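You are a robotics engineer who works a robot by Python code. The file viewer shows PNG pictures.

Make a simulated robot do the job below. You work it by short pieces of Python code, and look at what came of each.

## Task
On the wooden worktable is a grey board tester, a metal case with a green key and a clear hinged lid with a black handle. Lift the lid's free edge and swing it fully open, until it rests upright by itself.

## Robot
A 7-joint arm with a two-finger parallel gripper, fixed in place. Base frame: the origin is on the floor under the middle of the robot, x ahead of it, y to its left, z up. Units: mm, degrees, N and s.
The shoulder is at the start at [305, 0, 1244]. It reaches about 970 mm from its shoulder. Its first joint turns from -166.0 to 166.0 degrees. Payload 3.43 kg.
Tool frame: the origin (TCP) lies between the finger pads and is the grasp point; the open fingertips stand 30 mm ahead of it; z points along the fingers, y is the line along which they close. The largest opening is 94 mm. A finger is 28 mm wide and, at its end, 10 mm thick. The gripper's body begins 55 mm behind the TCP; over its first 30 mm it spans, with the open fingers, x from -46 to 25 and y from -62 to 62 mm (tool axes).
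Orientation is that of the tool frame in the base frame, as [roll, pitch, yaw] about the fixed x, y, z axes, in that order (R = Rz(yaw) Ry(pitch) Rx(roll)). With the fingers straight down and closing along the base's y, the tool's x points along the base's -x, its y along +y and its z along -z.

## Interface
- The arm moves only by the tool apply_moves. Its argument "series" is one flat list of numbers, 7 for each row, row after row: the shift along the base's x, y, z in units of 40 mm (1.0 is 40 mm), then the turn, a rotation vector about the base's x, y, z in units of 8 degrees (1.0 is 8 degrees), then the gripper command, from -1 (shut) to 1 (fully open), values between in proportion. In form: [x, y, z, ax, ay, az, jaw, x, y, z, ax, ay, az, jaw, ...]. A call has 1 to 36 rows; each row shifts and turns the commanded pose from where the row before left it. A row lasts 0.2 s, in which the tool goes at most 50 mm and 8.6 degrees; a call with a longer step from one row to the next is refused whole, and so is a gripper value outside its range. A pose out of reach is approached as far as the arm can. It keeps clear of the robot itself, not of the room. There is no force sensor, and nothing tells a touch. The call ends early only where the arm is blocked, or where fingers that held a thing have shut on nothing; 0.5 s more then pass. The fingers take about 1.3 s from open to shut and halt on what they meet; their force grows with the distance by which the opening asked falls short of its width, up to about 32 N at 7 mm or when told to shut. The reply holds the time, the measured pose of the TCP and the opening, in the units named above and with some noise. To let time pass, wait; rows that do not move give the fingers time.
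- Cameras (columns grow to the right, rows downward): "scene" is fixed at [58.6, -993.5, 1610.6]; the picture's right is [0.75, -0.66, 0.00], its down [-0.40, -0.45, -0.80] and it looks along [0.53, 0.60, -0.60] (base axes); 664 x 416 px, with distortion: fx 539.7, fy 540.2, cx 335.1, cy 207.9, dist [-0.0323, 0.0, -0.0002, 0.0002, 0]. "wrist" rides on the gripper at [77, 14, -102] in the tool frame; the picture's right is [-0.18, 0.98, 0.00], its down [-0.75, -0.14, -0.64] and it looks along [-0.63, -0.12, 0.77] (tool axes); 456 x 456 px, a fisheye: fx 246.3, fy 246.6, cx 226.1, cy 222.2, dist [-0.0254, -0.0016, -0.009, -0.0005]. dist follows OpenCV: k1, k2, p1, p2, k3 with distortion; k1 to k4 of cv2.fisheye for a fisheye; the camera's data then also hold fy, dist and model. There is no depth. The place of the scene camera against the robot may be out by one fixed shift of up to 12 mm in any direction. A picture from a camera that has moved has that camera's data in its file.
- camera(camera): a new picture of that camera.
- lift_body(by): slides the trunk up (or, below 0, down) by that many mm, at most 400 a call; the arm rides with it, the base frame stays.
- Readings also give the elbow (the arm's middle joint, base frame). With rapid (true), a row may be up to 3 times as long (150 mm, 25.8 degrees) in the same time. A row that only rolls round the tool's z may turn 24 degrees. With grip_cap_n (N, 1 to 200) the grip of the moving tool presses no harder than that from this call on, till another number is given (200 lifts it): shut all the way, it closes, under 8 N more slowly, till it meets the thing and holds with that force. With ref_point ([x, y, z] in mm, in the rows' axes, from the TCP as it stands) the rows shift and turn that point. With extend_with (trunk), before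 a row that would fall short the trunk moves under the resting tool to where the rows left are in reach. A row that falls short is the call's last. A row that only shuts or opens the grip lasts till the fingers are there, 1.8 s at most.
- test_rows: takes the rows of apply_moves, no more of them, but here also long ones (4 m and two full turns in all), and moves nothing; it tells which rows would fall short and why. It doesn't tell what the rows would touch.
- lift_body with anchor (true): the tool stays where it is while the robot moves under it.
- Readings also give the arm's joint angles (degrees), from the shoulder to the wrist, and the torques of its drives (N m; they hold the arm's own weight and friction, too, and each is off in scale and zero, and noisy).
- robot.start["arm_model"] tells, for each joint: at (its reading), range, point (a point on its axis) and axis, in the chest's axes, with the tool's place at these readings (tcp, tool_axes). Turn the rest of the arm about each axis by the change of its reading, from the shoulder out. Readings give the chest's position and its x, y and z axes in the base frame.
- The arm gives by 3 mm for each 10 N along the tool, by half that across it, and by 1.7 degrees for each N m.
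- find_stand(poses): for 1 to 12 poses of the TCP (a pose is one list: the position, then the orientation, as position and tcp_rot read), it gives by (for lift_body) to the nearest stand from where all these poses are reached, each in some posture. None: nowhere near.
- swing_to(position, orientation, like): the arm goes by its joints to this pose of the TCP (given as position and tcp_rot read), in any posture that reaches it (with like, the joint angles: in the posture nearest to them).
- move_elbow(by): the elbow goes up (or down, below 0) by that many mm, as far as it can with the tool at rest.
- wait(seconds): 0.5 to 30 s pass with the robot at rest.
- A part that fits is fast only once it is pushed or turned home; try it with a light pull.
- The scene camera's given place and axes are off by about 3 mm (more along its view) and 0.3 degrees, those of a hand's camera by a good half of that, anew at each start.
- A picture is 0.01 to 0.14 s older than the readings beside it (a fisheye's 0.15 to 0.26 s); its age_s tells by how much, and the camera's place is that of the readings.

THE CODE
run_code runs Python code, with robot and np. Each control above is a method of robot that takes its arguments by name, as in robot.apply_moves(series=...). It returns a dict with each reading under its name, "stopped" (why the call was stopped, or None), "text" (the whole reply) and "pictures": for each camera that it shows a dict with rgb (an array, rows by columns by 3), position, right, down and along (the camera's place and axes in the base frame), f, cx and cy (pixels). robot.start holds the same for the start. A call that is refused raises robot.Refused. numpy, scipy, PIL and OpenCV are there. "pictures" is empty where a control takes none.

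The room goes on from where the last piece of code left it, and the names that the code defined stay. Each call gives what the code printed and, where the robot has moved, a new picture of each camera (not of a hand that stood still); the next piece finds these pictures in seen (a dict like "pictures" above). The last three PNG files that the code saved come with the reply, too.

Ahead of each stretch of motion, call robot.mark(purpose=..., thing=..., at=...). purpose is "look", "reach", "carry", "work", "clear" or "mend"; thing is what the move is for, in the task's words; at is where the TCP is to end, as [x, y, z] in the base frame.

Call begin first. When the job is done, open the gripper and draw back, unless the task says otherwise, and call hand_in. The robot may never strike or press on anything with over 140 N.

Request:
begin()

```text
The code runs in /workdir/runs/start0.
clock: 0.0
position: [373.8, -339.0, 1276.8]
tcp_rot: [180.0, -0.1, -180.0]
gripper_width: 93.7
joint angles: [17.2, 107.4, 59.3, 125.5, 57.4, 102.9, 28.7]
joint torques: [-0.7, 17.18, -8.3, -3.18, 0.14, -0.13, 0.0]
elbow: [657.2, -143.6, 1382.8]
trunk travel left (down, up): [-359.0, 131.0]
chest position: [306.9, -0.6, 1243.7]
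chest axes: [[1.0, 0.0002, -0.0014], [-0.0002, 1.0, 0.0004], [0.0014, -0.0004, 1.0]]
at 0 s; pictures: scene, wrist
```

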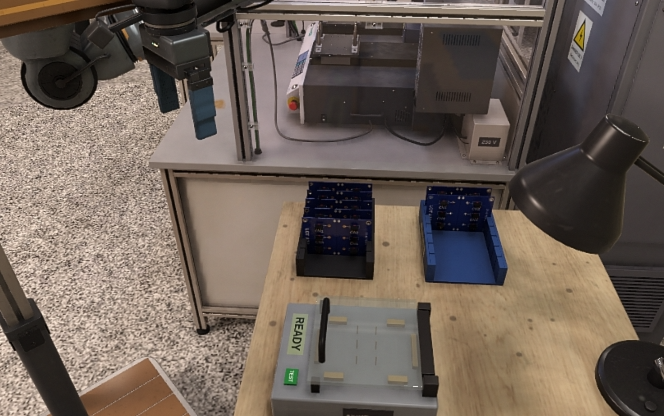

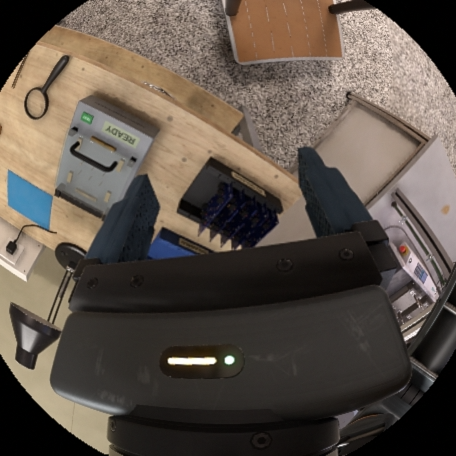

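```python
from PIL import Image
import cv2
s=robot.start
print({k:v for k,v in s.items() if k not in('pictures',)})
for k,p in s['pictures'].items():
    print(k,{a:b for a,b in p.items() if a!='rgb'})
def crop(p,box,sc,name):
    im=Image.fromarray(np.asarray(p['rgb']).astype(np.uint8)).crop(box)
    im=im.resize((im.width*sc,im.height*sc),Image.BICUBIC); im.save(name)
S0=s['pictures']['scene'];W0=s['pictures']['wrist']
crop(S0,(255,276,455,416),6,'a.png')
crop(W0,(40,80,180,230),7,'b.png')
crop(S0,(0,0,664,416),2,'c.png')
```

```text
{'stopped': None, 'text': 'clock: 0.0\nposition: [373.8, -339.0, 1276.8]\ntcp_rot: [180.0, -0.1, -180.0]\ngripper_width: 93.7\njoint angles: [17.2, 107.4, 59.3, 125.5, 57.4, 102.9, 28.7]\njoint torques: [-0.7, 17.18, -8.3, -3.18, 0.14, -0.13, 0.0]\nelbow: [657.2, -143.6, 1382.8]\ntrunk travel left (down, up): [-359.0, 131.0]\nchest position: [306.9, -0.6, 1243.7]\nchest axes: [[1.0, 0.0002, -0.0014], [-0.0002, 1.0, 0.0004], [0.0014, -0.0004, 1.0]]', 'clock': 0.0, 'position': [373.8, -339.0, 1276.8], 'tcp_rot': [180.0, -0.1, -180.0], 'gripper_width': 93.7, 'joint angles': [17.2, 107.4, 59.3, 125.5, 57.4, 102.9, 28.7], 'joint torques': [-0.7, 17.18, -8.3, -3.18, 0.14, -0.13, 0.0], 'elbow': [657.2, -143.6, 1382.8], 'trunk travel left (down, up)': [-359.0, 131.0], 'chest position': [306.9, -0.6, 1243.7], 'chest axes': [[1.0, 0.0002, -0.0014], [-0.0002, 1.0, 0.0004], [0.0014, -0.0004, 1.0]], 'arm_model': {'at': [17.21, 107.36, 59.31, 125.49, 57.37, 102.92, 28.68], 'range': [[-164.0, 164.0], [-84.0, 124.0], [-147.0, 147.0], [2.0, 147.0], [-164.0, 164.0], [-115.0, 115.0], [-172.0, 172.0]], 'point': [[-1.9, 0.5, 101.3], [-1.7, 0.5, 1.3], [108.4, -33.6, 37.5], [349.7, -143.5, 141.0], [271.8, -223.6, 187.0], [64.1, -337.3, 241.0], [64.2, -337.3, 171.0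]], 'axis': [[0.0014, -0.0004, -1.0], [-0.2959, -0.9552, 0.0], [0.9113, -0.2823, 0.2998], [0.0952, -0.5638, -0.8204], [-0.8553, -0.4681, 0.2224], [0.4803, -0.8771, 0.0013], [0.0017, -0.0005, -1.0]], 'slides': [False, False, False, False, False, False, False], 'tcp': [64.4, -337.4, 36.0], 'tool_axes': [[-1.0, -0.0005, -0.0017], [-0.0005, 1.0, -0.0005], [0.0017, -0.0005, -1.0]]}}
scene {'position': array([  58.6, -993.5, 1610.6]), 'right': array([ 0.7491, -0.6624,  0.    ]), 'down': array([-0.3967, -0.4486, -0.8009]), 'along': array([ 0.5306,  0.6   , -0.5988]), 'f': 539.7, 'cx': 335.1, 'cy': 207.9, 'fy': 540.2, 'dist': array([-0.0323,  0.    , -0.0002,  0.0002,  0.    ]), 'model': 'radial', 'age_s': 0.076}
wrist {'position': array([ 296. , -322.5, 1379.3]), 'right': array([ 1.823e-01,  9.832e-01, -9.000e-04]), 'down': array([ 0.7546, -0.1393,  0.6413]), 'along': array([ 0.6304, -0.1176, -0.7673]), 'f': 246.3, 'cx': 226.1, 'cy': 222.2, 'fy': 246.6, 'dist': array([-0.0254, -0.0016, -0.009 , -0.0005]), 'model': 'fisheye', 'age_s': 0.2}
at 0 s; pictures: a.png, b.png, c.png
```

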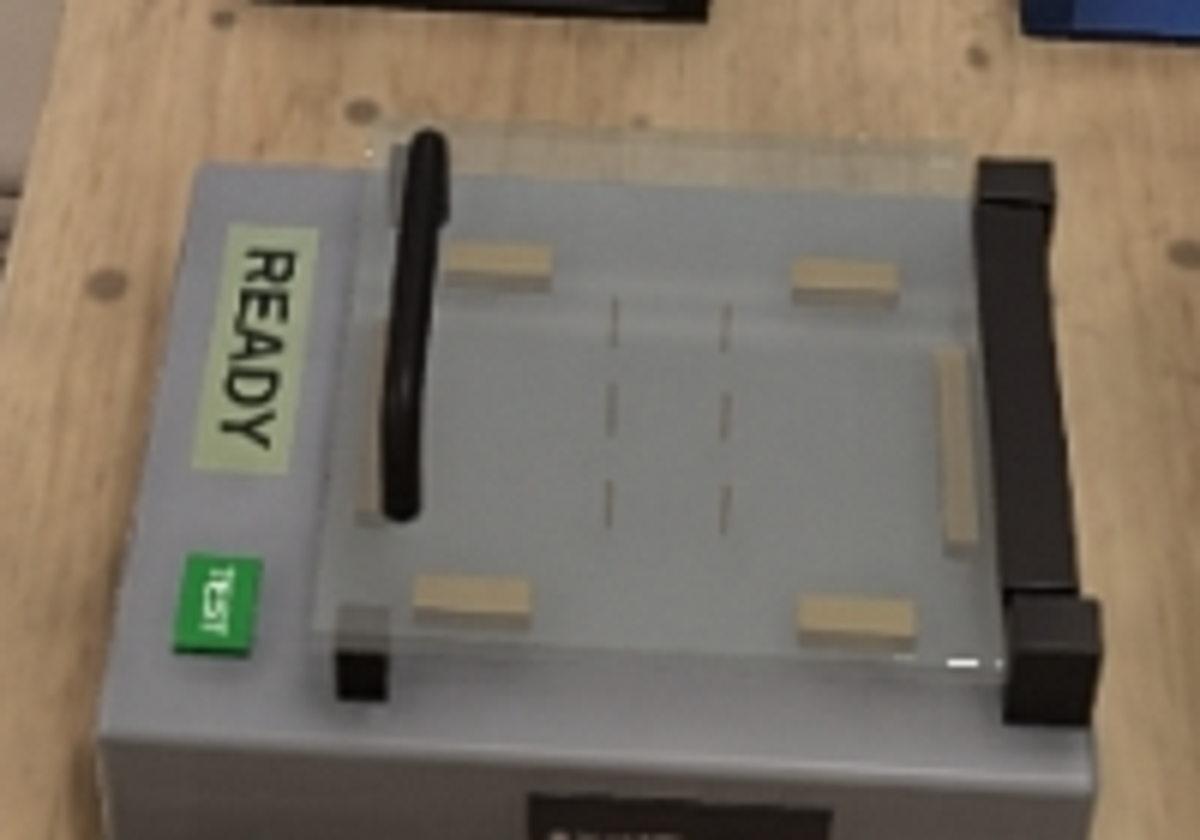

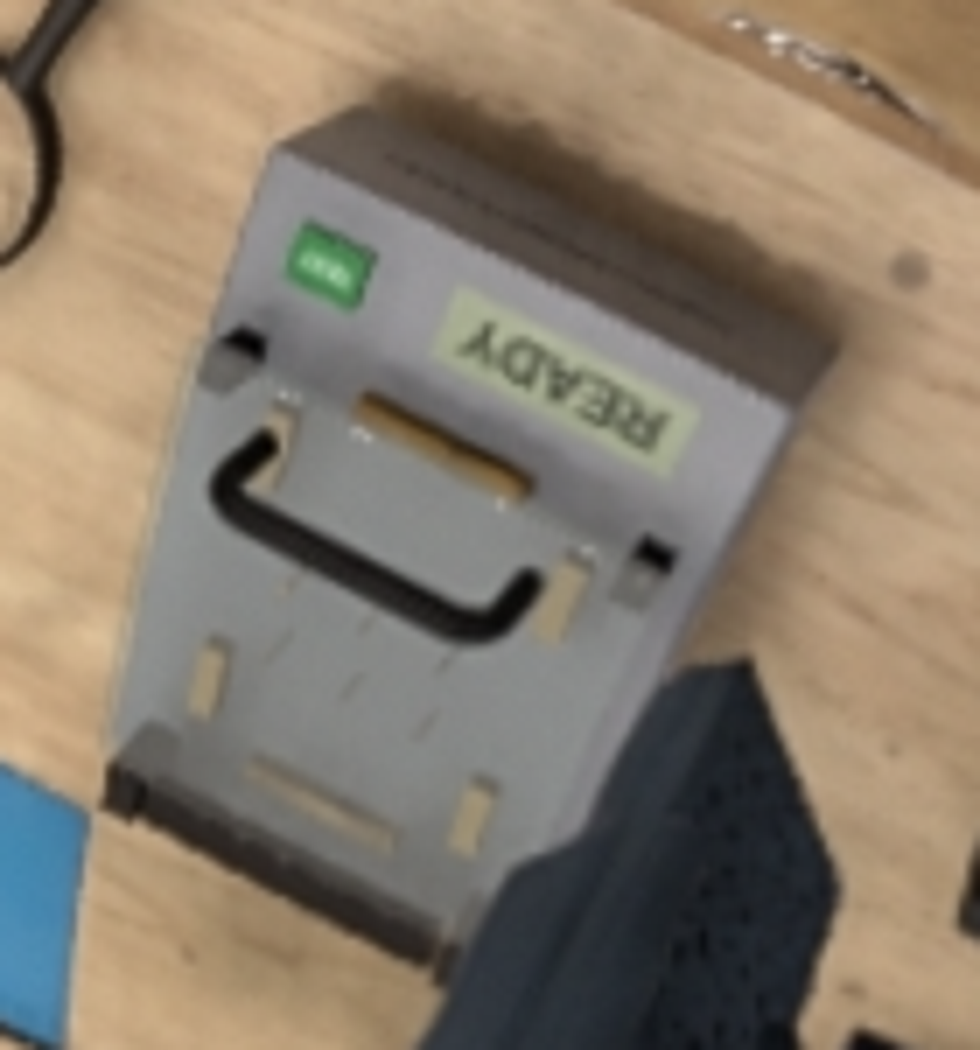

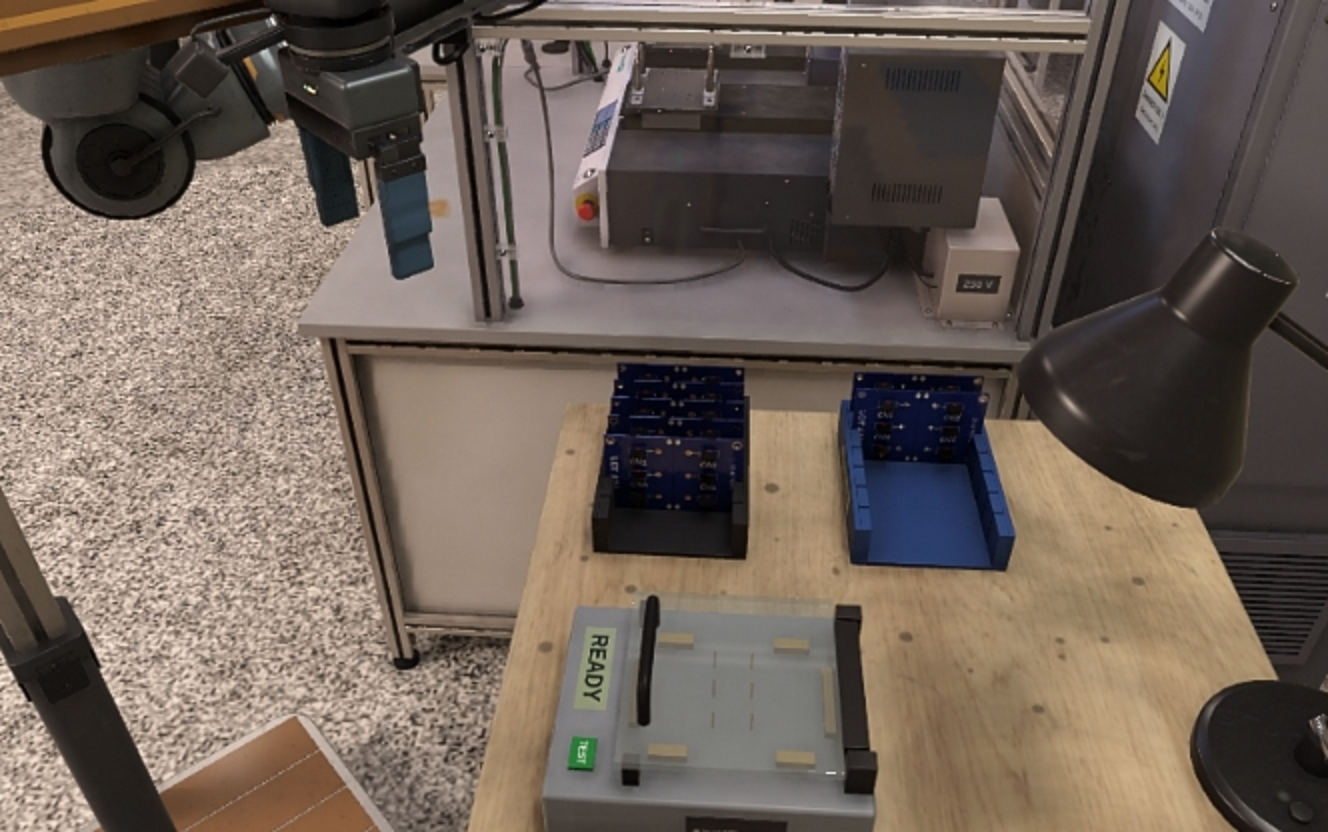

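```python
def ray(p,uv):
    K=np.array([[p['f'],0,p['cx']],[0,p['fy'],p['cy']],[0,0,1]])
    pt=np.array(uv,float).reshape(1,1,2)
    if p['model']=='fisheye':
        xd=(uv[0]-p['cx'])/p['f'];yd=(uv[1]-p['cy'])/p['fy'];td=np.hypot(xd,yd);k=p['dist'];t=td
        for i in range(30): t=td/(1+k[0]*t**2+k[1]*t**4+k[2]*t**6+k[3]*t**8)
        v=np.array([np.sin(t)*xd/td,np.sin(t)*yd/td,np.cos(t)])
    else:
        x=cv2.undistortPoints(pt,K,np.array(p['dist'])).ravel(); v=np.array([x[0],x[1],1])
    d=v[0]*np.array(p['right'])+v[1]*np.array(p['down'])+v[2]*np.array(p['along'])
    return np.array(p['position'],float),d/np.linalg.norm(d)
def proj(p,X):
    X=np.atleast_2d(np.array(X,float))-p['position']
    v=np.stack([X@p['right'],X@p['down'],X@p['along']],1)
    k=p['dist']
    if p['model']=='fisheye':
        r=np.hypot(v[:,0],v[:,1]);t=np.arctan2(r,v[:,2]);td=t*(1+k[0]*t**2+k[1]*t**4+k[2]*t**6+k[3]*t**8)
        x=td*v[:,0]/r;y=td*v[:,1]/r
    else:
        a=v[:,0]/v[:,2];b=v[:,1]/v[:,2];r2=a*a+b*b;c=1+k[0]*r2+k[1]*r2**2+k[4]*r2**3
        x=a*c+2*k[2]*a*b+k[3]*(r2+2*a*a);y=b*c+k[2]*(r2+2*b*b)+2*k[3]*a*b
    return np.stack([x*p['f']+p['cx'],y*p['fy']+p['cy']],1)
def tri(rays):
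    A=np.zeros((3,3));b=np.zeros(3)
    for o,d in rays:
        M=np.eye(3)-np.outer(d,d);A+=M;b+=M@o
    X=np.linalg.solve(A,b)
    return X,[round(float(np.linalg.norm(np.cross(X-o,d))),1) for o,d in rays]
def onz(r,z): return r[0]+r[1]*(z-r[0][2])/r[1][2]
sa=lambda u,v:(255+u/6-.5,276+v/6-.5)
wb=lambda u,v:(40+u/7-.5,80+v/7-.5)
pairs={'key':((218,602),(328,265)),
'ready_c1':((230,224),(698,405)),
'ready_c2':((319,228),(668,476)),
'ready_c3':((288,474),(432,352)),
'ready_c4':((193,468),(458,287)),
'case_front_far':((199,165),(793,408)),
'case_front_near':((102,738),(274,152)),
'pad fn':((474,588),(275,450)),
'pad ff':((500,255),(562,603)),
'pad bn':((857,612),(208,682)),
'pad bf':((846,273),(472,820)),
'handle near corner':((402,395),(222,493)),
'handle far corner':((429,145),(480,630)),
'handle near foot':((402,508),(268,440)),
'handle far foot':((432,215),(532,578)),
'hinge near':((1056,620),(120,795)),
'hinge far':((1016,180),(455,970)),
}
for k,(a,b) in pairs.items():
    X,e=tri([ray(S0,sa(*a)),ray(W0,wb(*b))]);print(k,X.round(1),e)
```

```text
key [ 330.1 -599.2  959.4] [6.4, 6.4]
ready_c1 [ 404.9 -506.1  959.6] [5.3, 5.3]
ready_c2 [ 422.5 -522.   958.7] [5.4, 5.4]
ready_c3 [ 366.7 -578.9  956.7] [5.7, 5.7]
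ready_c4 [ 350.5 -562.8  957.9] [6.6, 6.6]
case_front_far [ 413.3 -481.5  957.1] [5.5, 5.5]
case_front_near [ 291.  -607.7  952.9] [7.9, 7.9]
pad fn [ 375.9 -638.2  963.4] [5.6, 5.6]
pad ff [ 448.7 -565.   964.9] [5.3, 5.3]
pad bn [ 439.1 -702.9  963.7] [5.6, 5.6]
pad bf [ 512.  -628.8  964.3] [4.6, 4.6]
handle near corner [ 370.7 -618.  1019.1] [4.8, 4.8]
handle far corner [ 429.4 -560.2 1016.6] [5.8, 5.8]
handle near foot [ 367.6 -622.3  985.4] [5.8, 5.8]
handle far foot [ 431.2 -557.9  986.8] [5.0, 5.0]
hinge near [ 458.6 -744.1  985.4] [5.3, 5.3]
hinge far [ 553.  -648.2  985.5] [4.0, 4.0]
at 0 s; pictures: none, as the robot has not moved
```

```python
def avg(cam,n=6):
    ps=[robot.camera(camera=cam)['pictures'][cam] for i in range(n)]
    p=dict(ps[-1]);p['rgb']=np.mean([q['rgb'].astype(float) for q in ps],0)
    for k in('position','right','down','along'): p[k]=np.mean([q[k] for q in ps],0)
    return p
S0=avg('scene');W0=avg('wrist')
print({a:b for a,b in W0.items() if a!='rgb'})
from PIL import ImageDraw
from scipy.spatial.transform import Rotation as Rot
def over(p,box,sc,name,pts=(),lines=(),gamma=1.0):
    a=(255*(np.asarray(p['rgb'])/255.)**gamma).astype(np.uint8)
    im=Image.fromarray(a).crop(box);im=im.resize((im.width*sc,im.height*sc),Image.BICUBIC)
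    d=ImageDraw.Draw(im)
    f=lambda X:(proj(p,X)+.5-np.array(box[:2]))*sc
    for X in pts:
        u,v=f(X)[0];d.ellipse([u-3,v-3,u+3,v+3],outline='red')
    for L in lines:
        d.line([tuple(q) for q in f(L)],fill='yellow')
    im.save(name)
R0=Rot.from_euler('xyz',s['tcp_rot'],degrees=True).as_matrix();P0=np.array(s['position'])
L=[]
for sg in(1,-1):
    L.append([P0+R0@np.array(q) for q in[(14,sg*47,30),(14,sg*57,30),(-14,sg*57,30),(-14,sg*47,30),(14,sg*47,30)]])
over(S0,(120,20,250,150),8,'a.png',lines=L,gamma=.6)
over(W0,(0,0,456,456),3,'b.png',lines=L,gamma=.7)
print('lamp top',tri([ray(S0,(627,126)),ray(W0,(24,365))]))
print('lamp rim',tri([ray(S0,(560,212)),ray(W0,(35,318))]))
print('lamp base',tri([ray(S0,(650,378)),ray(W0,(72,257))]))
```

```text
{'position': array([ 296. , -322.5, 1379.3]), 'right': array([ 1.823e-01,  9.832e-01, -9.000e-04]), 'down': array([ 0.7546, -0.1393,  0.6413]), 'along': array([ 0.6304, -0.1176, -0.7673]), 'f': 246.3, 'cx': 226.1, 'cy': 222.2, 'fy': 246.6, 'dist': array([-0.0254, -0.0016, -0.009 , -0.0005]), 'model': 'fisheye', 'age_s': 0.2}
lamp top (array([ 632.21970046, -817.43547888, 1340.31374874]), [2.5, 2.5])
lamp rim (array([ 600.90073351, -788.37699011, 1226.23193011]), [4.5, 4.5])
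lamp base (array([ 742.31531119, -941.0302461 ,  913.29831705]), [5.3, 5.3])
at 0 s; pictures: a.png, b.png
```

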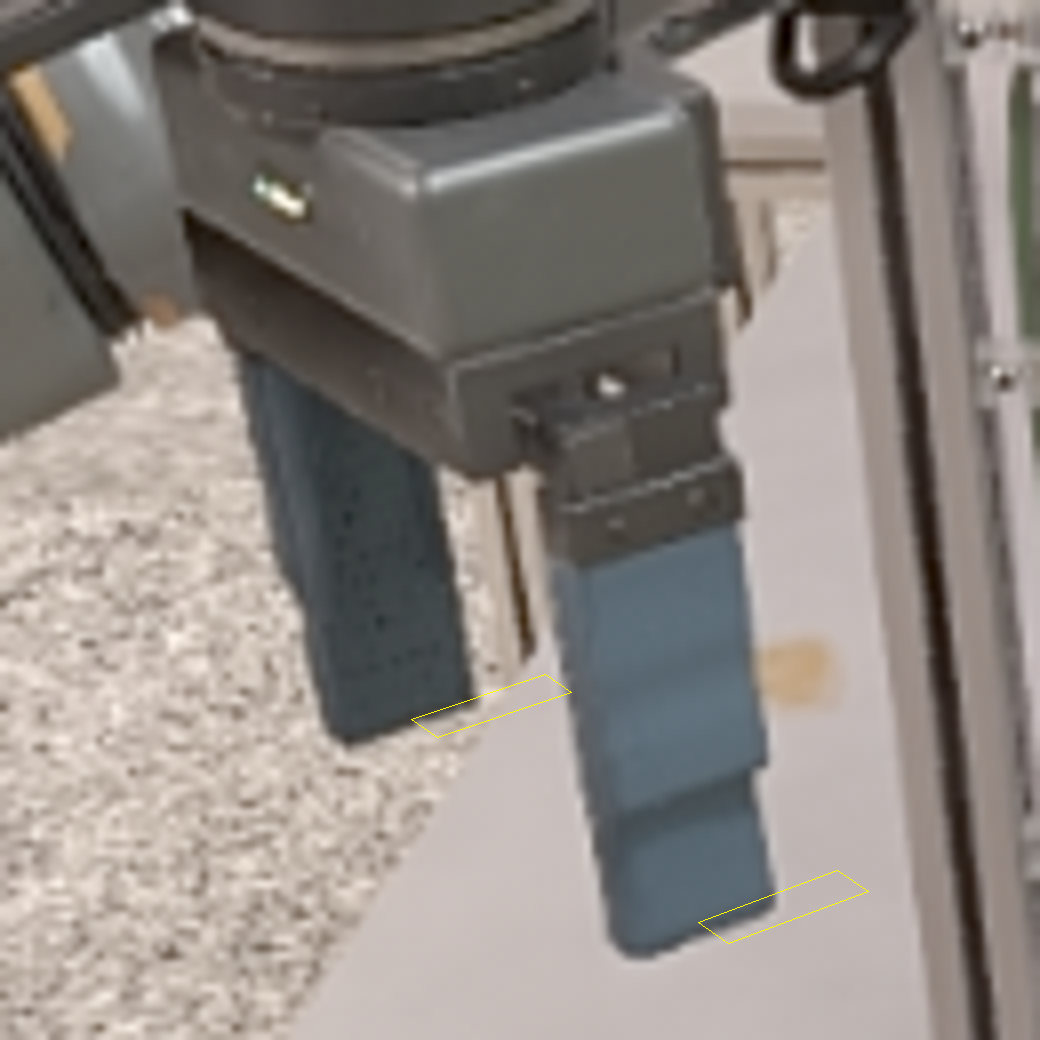

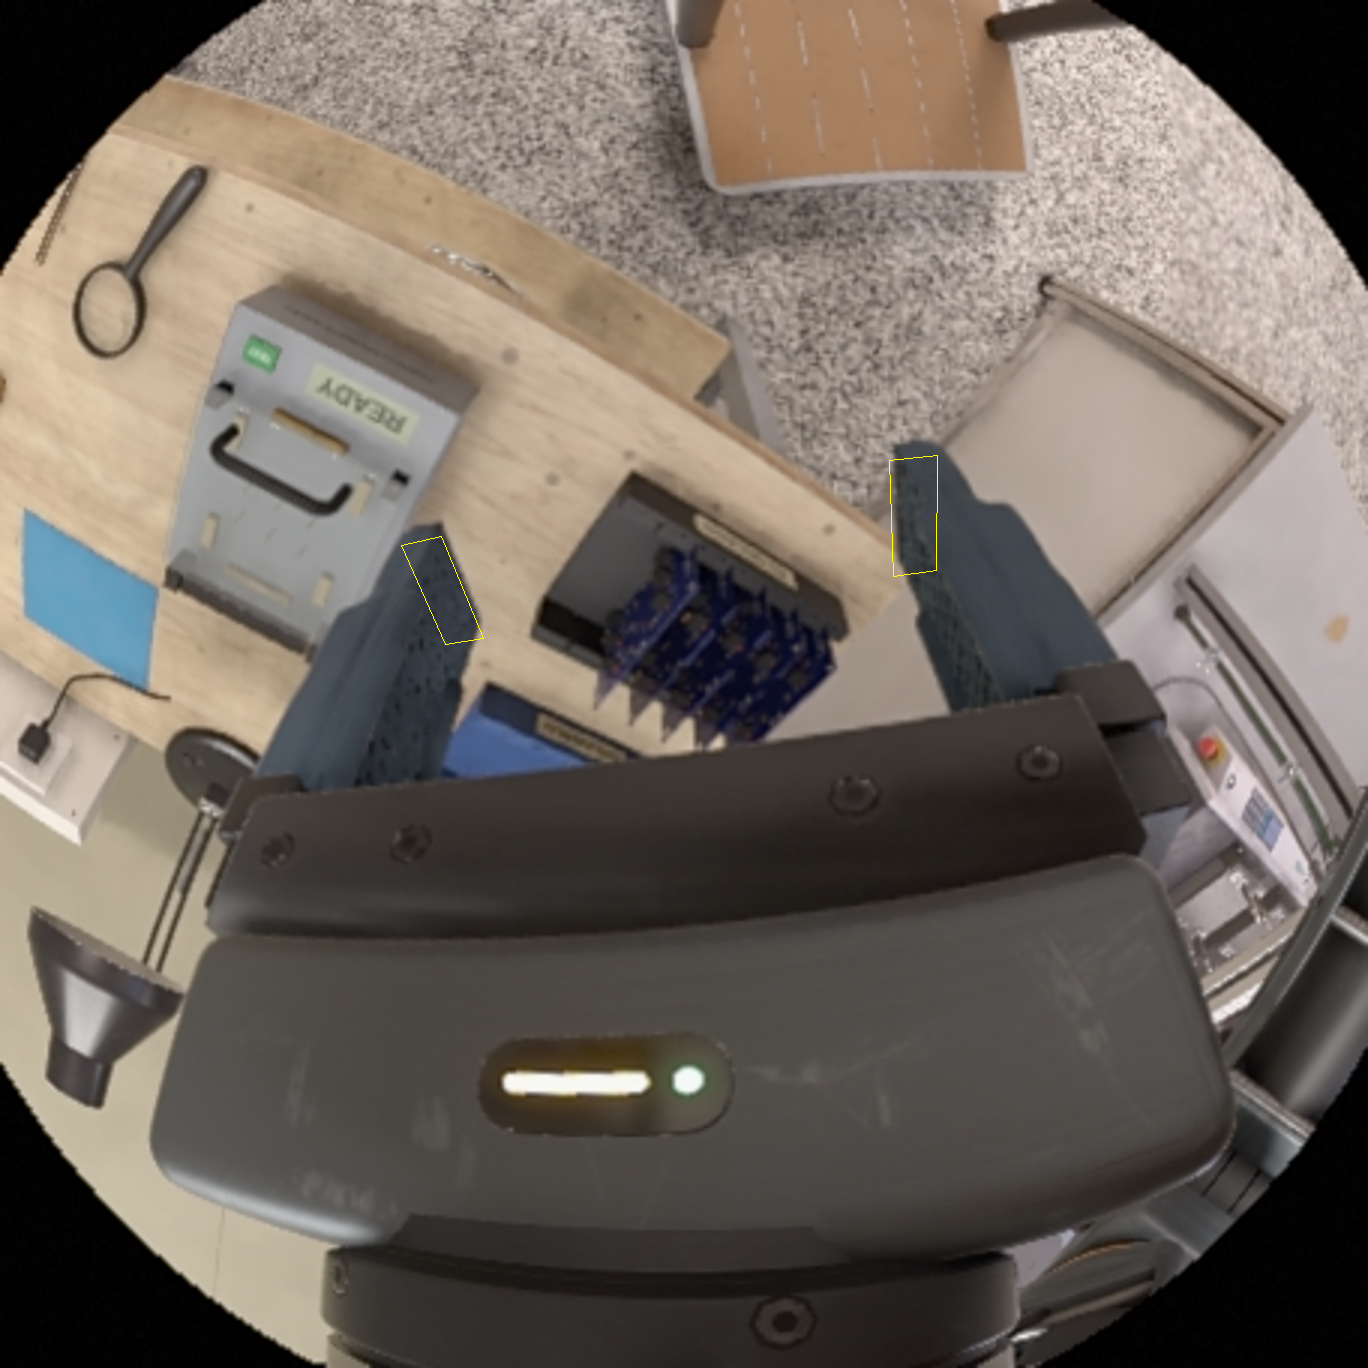

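```python
S1=dict(S0);S1['position']=S0['position']+15*S0['right']-2*S0['down']
for k,(a,b) in pairs.items():
    X,e=tri([ray(S1,sa(*a)),ray(W0,wb(*b))]);print(k,X.round(1),e)
over(S1,(494,100,664,270),6,'a.png',gamma=.6)
over(W0,(0,230,100,380),7,'b.png',gamma=.7)
over(S1,(395,290,455,410),9,'c.png',gamma=.5)
```

```text
key [ 337.1 -604.4  955.7] [0.5, 0.5]
ready_c1 [ 413.  -510.6  954.6] [1.4, 1.4]
ready_c2 [ 430.8 -526.8  953.6] [1.2, 1.2]
ready_c3 [ 374.2 -584.1  952.5] [1.1, 1.1]
ready_c4 [ 357.8 -567.7  953.8] [0.3, 0.3]
case_front_far [ 421.6 -485.7  951.8] [1.2, 1.2]
case_front_near [ 297.7 -612.6  949.3] [0.9, 0.9]
pad fn [ 383.3 -644.2  959.5] [1.1, 1.1]
pad ff [ 457.3 -570.5  959.9] [1.1, 1.1]
pad bn [ 447.  -709.9  959.9] [0.7, 0.7]
pad bf [ 521.3 -635.4  959.5] [1.4, 1.4]
handle near corner [ 378.  -624.1 1015.6] [1.9, 1.9]
handle far corner [ 437.8 -565.9 1012.1] [0.5, 0.5]
handle near foot [ 375.  -628.1  981.6] [0.9, 0.9]
handle far foot [ 439.6 -563.4  982.1] [1.5, 1.5]
hinge near [ 466.6 -751.6  982. ] [0.8, 0.8]
hinge far [ 562.8 -655.2  980.8] [1.6, 1.6]
at 0 s; pictures: a.png, b.png, c.png
```

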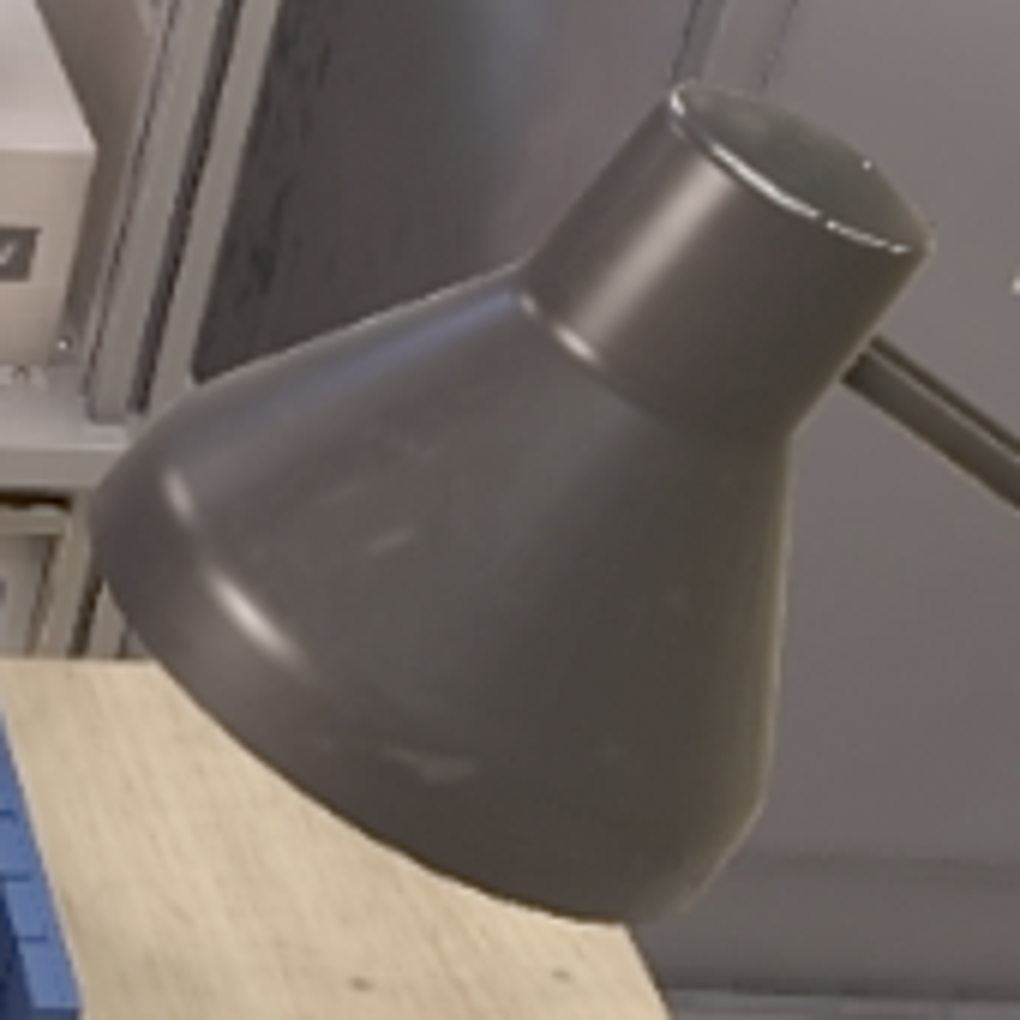

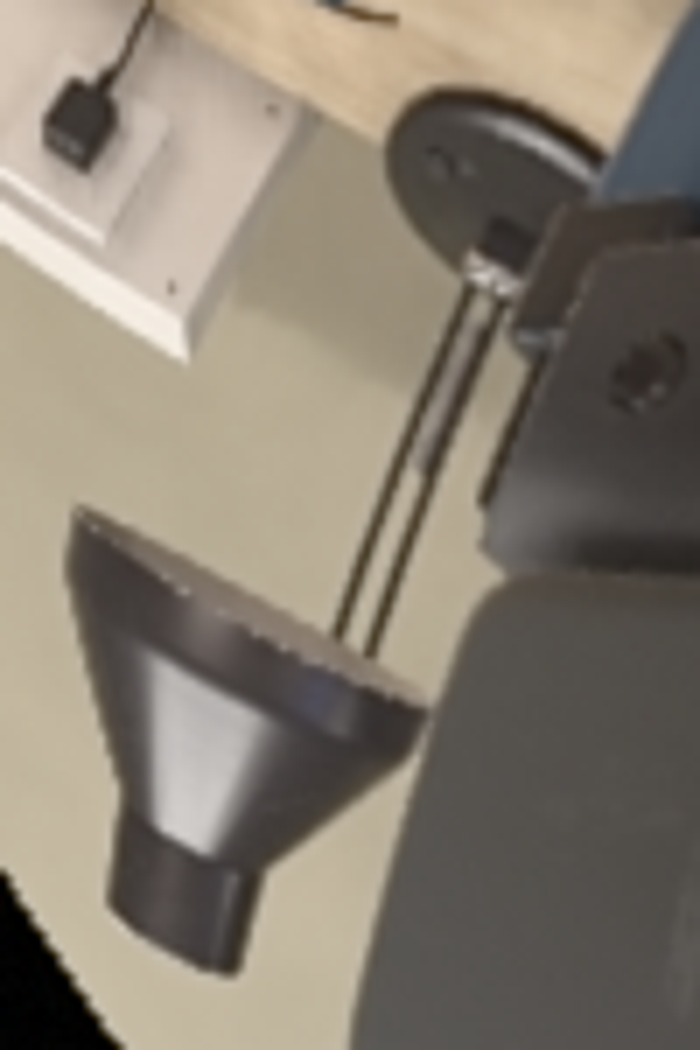

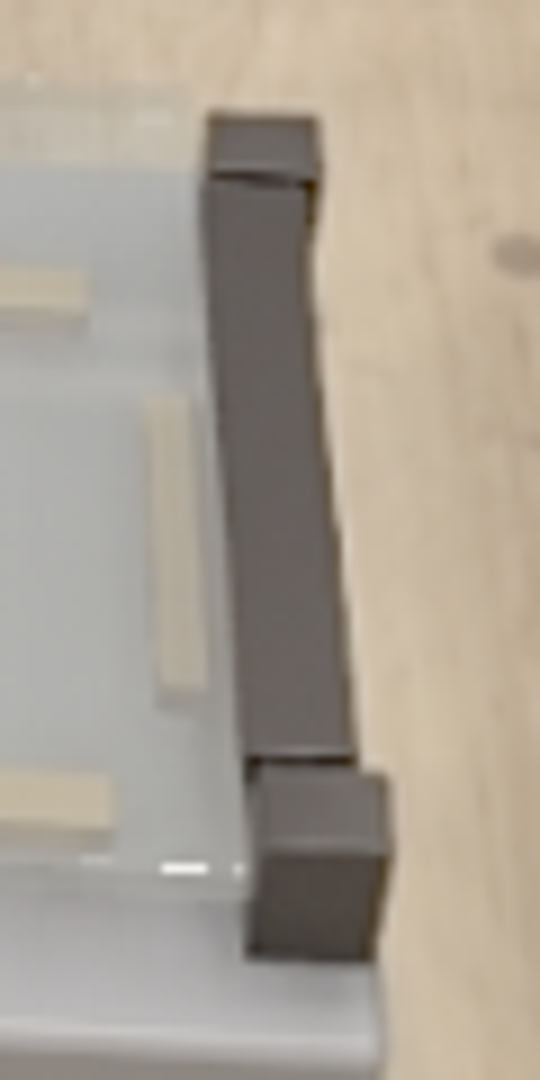

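```python
la=lambda u,v:(494+u/6-.5,100+v/6-.5)
lb=lambda u,v:(0+u/7-.5,230+v/7-.5)
top,e=tri([ray(S1,la(800,168)),ray(W0,lb(175,935))]);print(top,e)
rim,e=tri([ray(S1,la(385,715)),ray(W0,lb(252,611))]);print(rim,e)
r1=ray(W0,lb(76,508));r2=ray(W0,lb(430,713))
rad=np.linalg.norm(rim-r1[0])*np.sin(np.arccos(r1[1]@r2[1])/2);print('rad',rad)
ang=np.radians(45.3)
A=np.array([np.cos(ang),np.sin(ang),0]);B=np.array([np.sin(ang),-np.cos(ang),0]);Z=np.array([0,0,1.])
H=np.array([514.7,-703.4,0])
T=lambda X:np.array([(X-H)@A,(X-H)@B,X[2]]).round(1)
print('top',T(top),'rim',T(rim))
ax=(top-rim)/np.linalg.norm(top-rim)
fr=-B-ax*(-B@ax);fr/=np.linalg.norm(fr)
print('rim front',T(rim+rad*fr),'rim back',T(rim-rad*fr))
for k,(a,b) in pairs.items():
    X,e=tri([ray(S1,sa(*a)),ray(W0,wb(*b))]);print(k,T(X),e)
```

```text
[ 641.38217004 -827.97526577 1337.51411821] [1.3, 1.3]
[ 608.27654408 -798.81445712 1220.13051978] [3.8, 3.8]
rad 67.7307161311406
top [6.0000e-01 1.7770e+02 1.3375e+03] rim [  -2.   133.6 1220.1]
rim front [  -1.5   70.2 1243.9] rim back [  -2.5  197.  1196.3]
key [ -54.6 -195.8  955.7] [0.5, 0.5]
ready_c1 [  65.5 -207.9  954.6] [1.4, 1.4]
ready_c2 [  66.5 -183.8  953.6] [1.2, 1.2]
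ready_c3 [ -14.1 -183.8  952.5] [1.1, 1.1]
ready_c4 [ -13.9 -207.   953.8] [0.3, 0.3]
case_front_far [  89.3 -219.3  951.8] [1.2, 1.2]
case_front_near [ -88.1 -218.1  949.3] [0.9, 0.9]
pad fn [ -50.3 -135.1  959.5] [1.1, 1.1]
pad ff [  54.1 -134.3  959.9] [1.1, 1.1]
pad bn [-52.2 -43.6 959.9] [0.7, 0.7]
pad bf [ 53.  -43.2 959.5] [1.4, 1.4]
handle near corner [ -39.8 -152.9 1015.6] [1.9, 1.9]
handle far corner [  43.6 -151.4 1012.1] [0.5, 0.5]
handle near foot [ -44.8 -152.2  981.6] [0.9, 0.9]
handle far foot [  46.7 -151.8  982.1] [1.5, 1.5]
hinge near [-6.81e+01 -3.00e-01  9.82e+02] [0.8, 0.8]
hinge far [6.810e+01 3.000e-01 9.808e+02] [1.6, 1.6]
at 0 s; pictures: none, as the robot has not moved
```

```python
ga=lambda u,v:(120+u/8-.5,20+v/8-.5)
gb=lambda u,v:(u/3-.5,v/3-.5)
for k,a,b in[('led low corner',(450,365),(200,940)),('bottom corner',(490,478),(258,797)),('led top corner',(415,185),(160,1190)),('led',(283,196),(575,1083)),('led low far',(185,205),(1140,858))]:
    X,e=tri([ray(S1,ga(*a)),ray(W0,gb(*b))]);print(k,(R0.T@(X-P0)).round(1),e)
sc=lambda u,v:(u/2-.5,v/2-.5)
for k,a,b in[('rack front near bottom',(594,551),(634,473)),('rack back near top',(747,520),(532,632)),('knot',(545,647),(510,355)),('knot2',(570,452),(828,528)),('board near back top',(745,440),(598,708)),('board near front top',(608,436),(695,550)),('board far back top',(744,367),(738,742)),('table corner',(567,405),(897,590))]:
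    X,e=tri([ray(S1,sc(*a)),ray(W0,gb(*b))]);print(k,T(X),e)
def box(x0,x1,y0,y1,z0,z1,P,R):
    c=lambda *q:P+R@np.array(q)
    Ls=[[c(x0,y0,z),c(x1,y0,z),c(x1,y1,z),c(x0,y1,z),c(x0,y0,z)] for z in(z0,z1)]
    Ls+=[[c(x,y,z0),c(x,y,z1)] for x in(x0,x1) for y in(y0,y1)]
    return Ls
over(S1,(0,0,290,150),5,'a.png',lines=box(-46,25,-62,62,-85,-55,P0,R0),pts=[W0['position']],gamma=.55)
```

```text
led low corner [ 24.9 -45.9 -74. ] [1.1, 1.1]
bottom corner [ 23.2 -46.7 -53.6] [2.7, 2.7]
led top corner [  23.8  -43.6 -102.9] [0.2, 0.2]
led [ 27.4   0.1 -88.2] [2.3, 2.3]
led low far [ 25.4  46.7 -74.4] [1.6, 1.6]
rack front near bottom [ 214.7 -220.4  895.9] [0.2, 0.2]
rack back near top [213.9 -79.9 938.8] [4.7, 4.7]
knot [  95.5 -250.1  893.9] [0.6, 0.6]
knot2 [ 360.  -263.9  896.6] [2.2, 2.2]
board near back top [275.8 -82.4 985.2] [2.9, 2.9]
board near front top [ 266.7 -219.6  981.9] [14.1, 14.1]
board far back top [402.5 -88.9 970.8] [13.9, 13.9]
table corner [ 421.4 -268.8  920.1] [5.4, 5.4]
at 0 s; pictures: a.png
```

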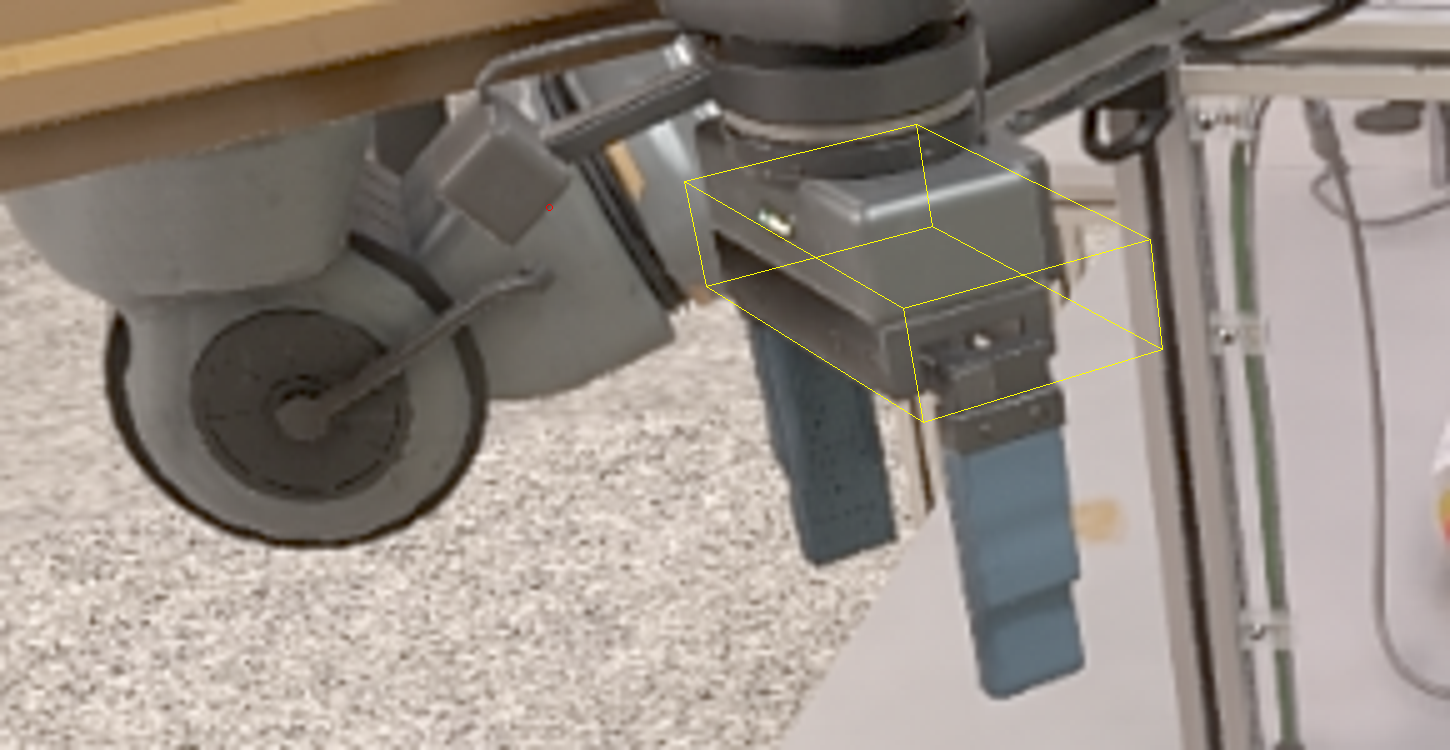

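```python
am=s['arm_model'];q0=np.array(am['at']);rng=np.array(am['range'])
C0=np.array(s['chest position']);CA=np.array(s['chest axes']).T
def fk(q,C=C0):
    R=np.eye(3);t=np.zeros(3);pts=[];axs=[]
    for i in range(7):
        p=np.array(am['point'][i]);a=np.array(am['axis'][i]);a=a/np.linalg.norm(a)
        pts.append(C+CA@(R@p+t));axs.append(CA@R@a)
        Ri=Rot.from_rotvec(a*np.radians(q[i]-q0[i])).as_matrix()
        t=t+R@(p-Ri@p);R=R@Ri
    return C+CA@(R@np.array(am['tcp'])+t),CA@R@np.array(am['tool_axes']).T,np.array(pts),np.array(axs)
P,R,pts,axs=fk(q0);print(P,R,pts)
Ls=[np.linspace(pts[i],pts[i+1],10) for i in range(6)]
over(S1,(130,0,290,90),9,'a.png',lines=Ls,pts=[P0+R0@np.array([x,0,z]) for x in(-25,-50,-75,-100) for z in(-55,-85,-115)],gamma=.45)
over(W0,(256,200,456,456),5,'b.png',lines=Ls[2:],gamma=.5)
```

```text
[ 371.41788 -338.00152 1279.47488] [[-1.00000228e+00 -7.00700000e-04  3.00100000e-04]
 [-6.99320000e-04  1.00000010e+00 -9.96600000e-05]
 [-3.00200000e-04 -9.93000000e-05 -1.00000258e+00]] [[ 3.05141720e+02 -1.40900000e-01  1.34500286e+03]
 [ 3.05201720e+02 -1.00860000e-01  1.24500258e+03]
 [ 4.15359220e+02 -3.41933200e+01  1.28103480e+03]
 [ 6.56826100e+02 -1.44086460e+02  1.38415302e+03]
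 [ 5.79006520e+02 -2.24220440e+02  1.43023004e+03]
 [ 3.71404860e+02 -3.37983580e+02  1.48447534e+03]
 [ 3.71406860e+02 -3.37955560e+02  1.41447520e+03]]
at 0 s; pictures: a.png, b.png
```

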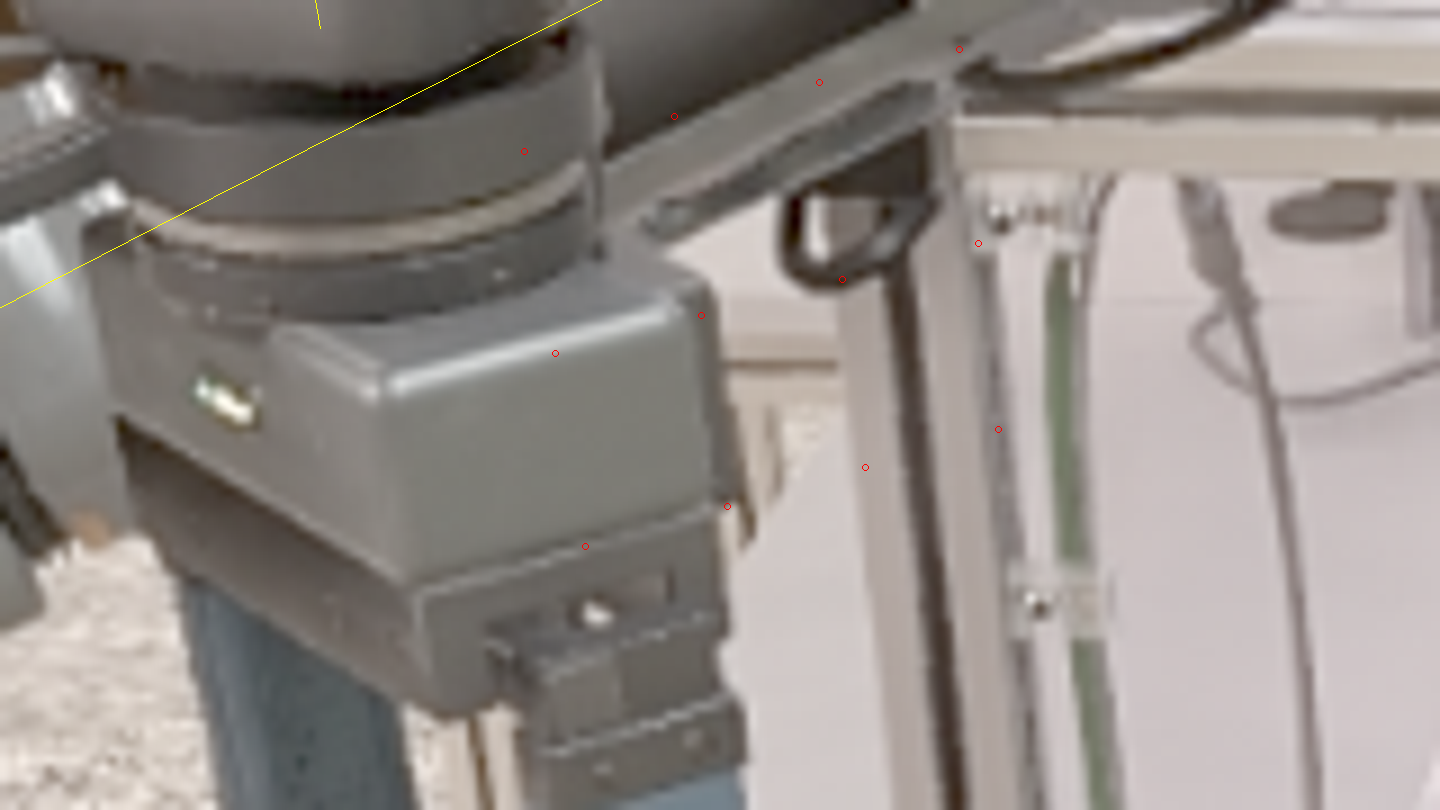

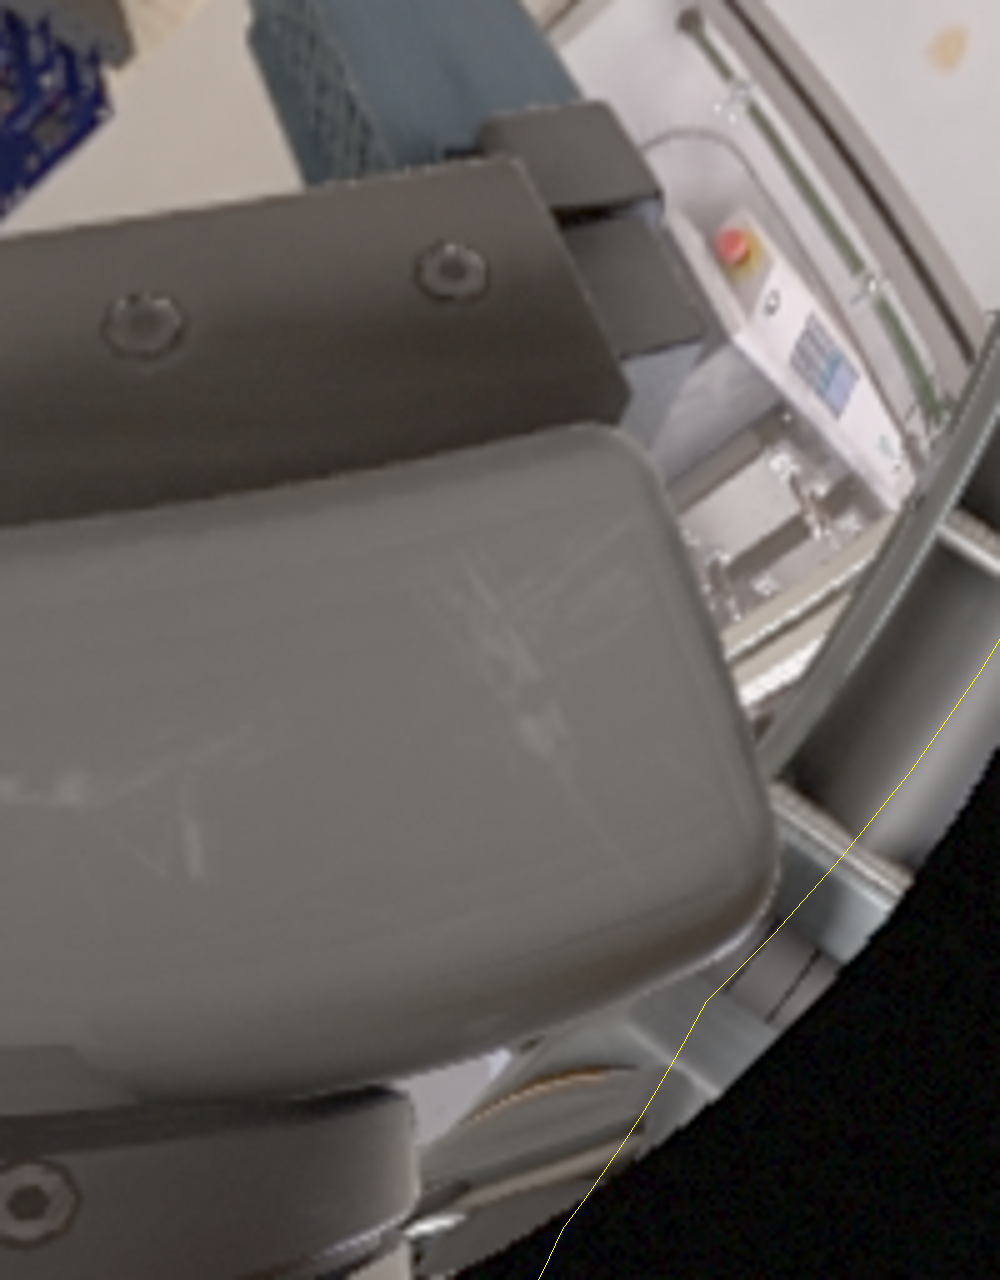

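```python
from scipy.spatial import cKDTree
from scipy.optimize import least_squares
def lamp_pts(rim,top):
    ax=(top-rim);Lh=np.linalg.norm(ax);ax=ax/Lh
    e1=np.cross(ax,A);e1/=np.linalg.norm(e1);e2=np.cross(ax,e1);o=[]
    for h in np.linspace(0,Lh,26):
        r=np.interp(h,[0,20,Lh-42,Lh],[70,66,27,25])
        for t in np.linspace(0,2*np.pi,72): o.append(rim+h*ax+r*(np.cos(t)*e1+np.sin(t)*e2))
    for r in(20,40,55):
        for t in np.linspace(0,2*np.pi,36): o.append(rim+r*(np.cos(t)*e1+np.sin(t)*e2))
    return np.array(o)
LP=lamp_pts(rim,top)
def sdbox(p,lo,hi):
    lo=np.array(lo);hi=np.array(hi);d=np.maximum(lo-p,p-hi)
    return np.linalg.norm(np.maximum(d,0),axis=1)+np.minimum(d.max(1),0)
def sdcyl(p,r,z0,z1):
    d=np.stack([np.hypot(p[:,0],p[:,1])-r,np.maximum(z0-p[:,2],p[:,2]-z1)],1)
    return np.linalg.norm(np.maximum(d,0),axis=1)+np.minimum(d.max(1),0)
def clear(X,P,R,op=12):
    p=(X-P)@R;pa=p.copy();pa[:,1]=abs(pa[:,1])
    o=dict(body=sdbox(p,(-46,-48,-106),(26,48,-54)).min(),fl=sdcyl(p,35,-140,-105).min(),wr=sdcyl(p,55,-260,-140).min(),cam=sdbox(p,(25,-8,-145),(112,36,-92)).min(),
      fing=min(sdbox(pa,(-14,op/2,12),(14,op/2+10,31)).min(),sdbox(pa,(-15,op/2,-55),(15,op/2+16,12)).min()))
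    return {k:round(float(v)) for k,v in o.items()}
def ori(phi,lam,camdown=True):
    ph,l=np.radians([phi,lam]);u=-np.sin(ph)*B+np.cos(ph)*Z
    z=-(np.cos(l)*u+np.sin(l)*A);x=np.cos(l)*A-np.sin(l)*u
    if not camdown:x=-x
    return np.stack([x,np.cross(z,x),z],1)
HZ=974.;hb,hz=-152.,40.
def bar(th,a0=0):
    t=np.radians(th)
    return H+a0*A+(hb*np.cos(t)+hz*np.sin(t))*B+(HZ-hb*np.sin(t)+hz*np.cos(t))*Z
for cd in(True,False):
  for lam in(0,30,45,55,65):
    for th,phi in((100,10),(105,5),(110,0)):
        R=ori(phi,lam,cd);P=bar(th,0)-12*R[:,2]
        print(cd,lam,th,phi,clear(LP,P,R),round(np.linalg.norm(P-205*R[:,2]-C0)))
```

```text
True 0 100 10 {'body': -3, 'fl': -9, 'wr': 3, 'cam': -4, 'fing': 52} 763
True 0 105 5 {'body': -2, 'fl': -17, 'wr': -15, 'cam': -19, 'fing': 52} 790
True 0 110 0 {'body': -2, 'fl': -17, 'wr': -32, 'cam': -22, 'fing': 54} 816
True 30 100 10 {'body': -4, 'fl': 9, 'wr': 18, 'cam': 33, 'fing': 53} 721
True 30 105 5 {'body': -5, 'fl': -6, 'wr': 2, 'cam': 27, 'fing': 54} 747
True 30 110 0 {'body': -3, 'fl': -12, 'wr': -7, 'cam': 25, 'fing': 56} 773
True 45 100 10 {'body': -2, 'fl': 27, 'wr': 35, 'cam': 58, 'fing': 59} 710
True 45 105 5 {'body': 1, 'fl': 19, 'wr': 23, 'cam': 57, 'fing': 60} 735
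True 45 110 0 {'body': 1, 'fl': 13, 'wr': 13, 'cam': 59, 'fing': 62} 759
True 55 100 10 {'body': 10, 'fl': 42, 'wr': 47, 'cam': 75, 'fing': 65} 708
True 55 105 5 {'body': 7, 'fl': 36, 'wr': 38, 'cam': 76, 'fing': 66} 731
True 55 110 0 {'body': 9, 'fl': 33, 'wr': 31, 'cam': 80, 'fing': 69} 753
True 65 100 10 {'body': 24, 'fl': 58, 'wr': 63, 'cam': 90, 'fing': 72} 710
True 65 105 5 {'body': 24, 'fl': 53, 'wr': 56, 'cam': 94, 'fing': 74} 730
True 65 110 0 {'body': 28, 'fl': 52, 'wr': 51, 'cam': 99, 'fing': 77} 750
False 0 100 10 {'body': -4, 'fl': -9, 'wr': 3, 'cam': 19, 'fing': 52} 763
False 0 105 5 {'body': -3, 'fl': -17, 'wr': -15, 'cam': -1, 'fing': 52} 790
False 0 110 0 {'body': -2, 'fl': -17, 'wr': -32, 'cam': -17, 'fing': 54} 816
False 30 100 10 {'body': 1, 'fl': 9, 'wr': 18, 'cam': 16, 'fing': 53} 721
False 30 105 5 {'body': 1, 'fl': -6, 'wr': 2, 'cam': -6, 'fing': 54} 747
False 30 110 0 {'body': 1, 'fl': -12, 'wr': -7, 'cam': -21, 'fing': 56} 773
False 45 100 10 {'body': 10, 'fl': 27, 'wr': 35, 'cam': 19, 'fing': 59} 710
False 45 105 5 {'body': 9, 'fl': 19, 'wr': 23, 'cam': -2, 'fing': 60} 735
False 45 110 0 {'body': 12, 'fl': 13, 'wr': 13, 'cam': -18, 'fing': 62} 759
False 55 100 10 {'body': 26, 'fl': 42, 'wr': 47, 'cam': 25, 'fing': 65} 708
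False 55 105 5 {'body': 24, 'fl': 36, 'wr': 38, 'cam': 3, 'fing': 66} 731
False 55 110 0 {'body': 28, 'fl': 33, 'wr': 31, 'cam': -11, 'fing': 69} 753
False 65 100 10 {'body': 41, 'fl': 58, 'wr': 63, 'cam': 33, 'fing': 72} 710
False 65 105 5 {'body': 42, 'fl': 53, 'wr': 56, 'cam': 14, 'fing': 74} 730
False 65 110 0 {'body': 47, 'fl': 52, 'wr': 51, 'cam': -1, 'fing': 77} 750
at 0 s; pictures: none, as the robot has not moved
```

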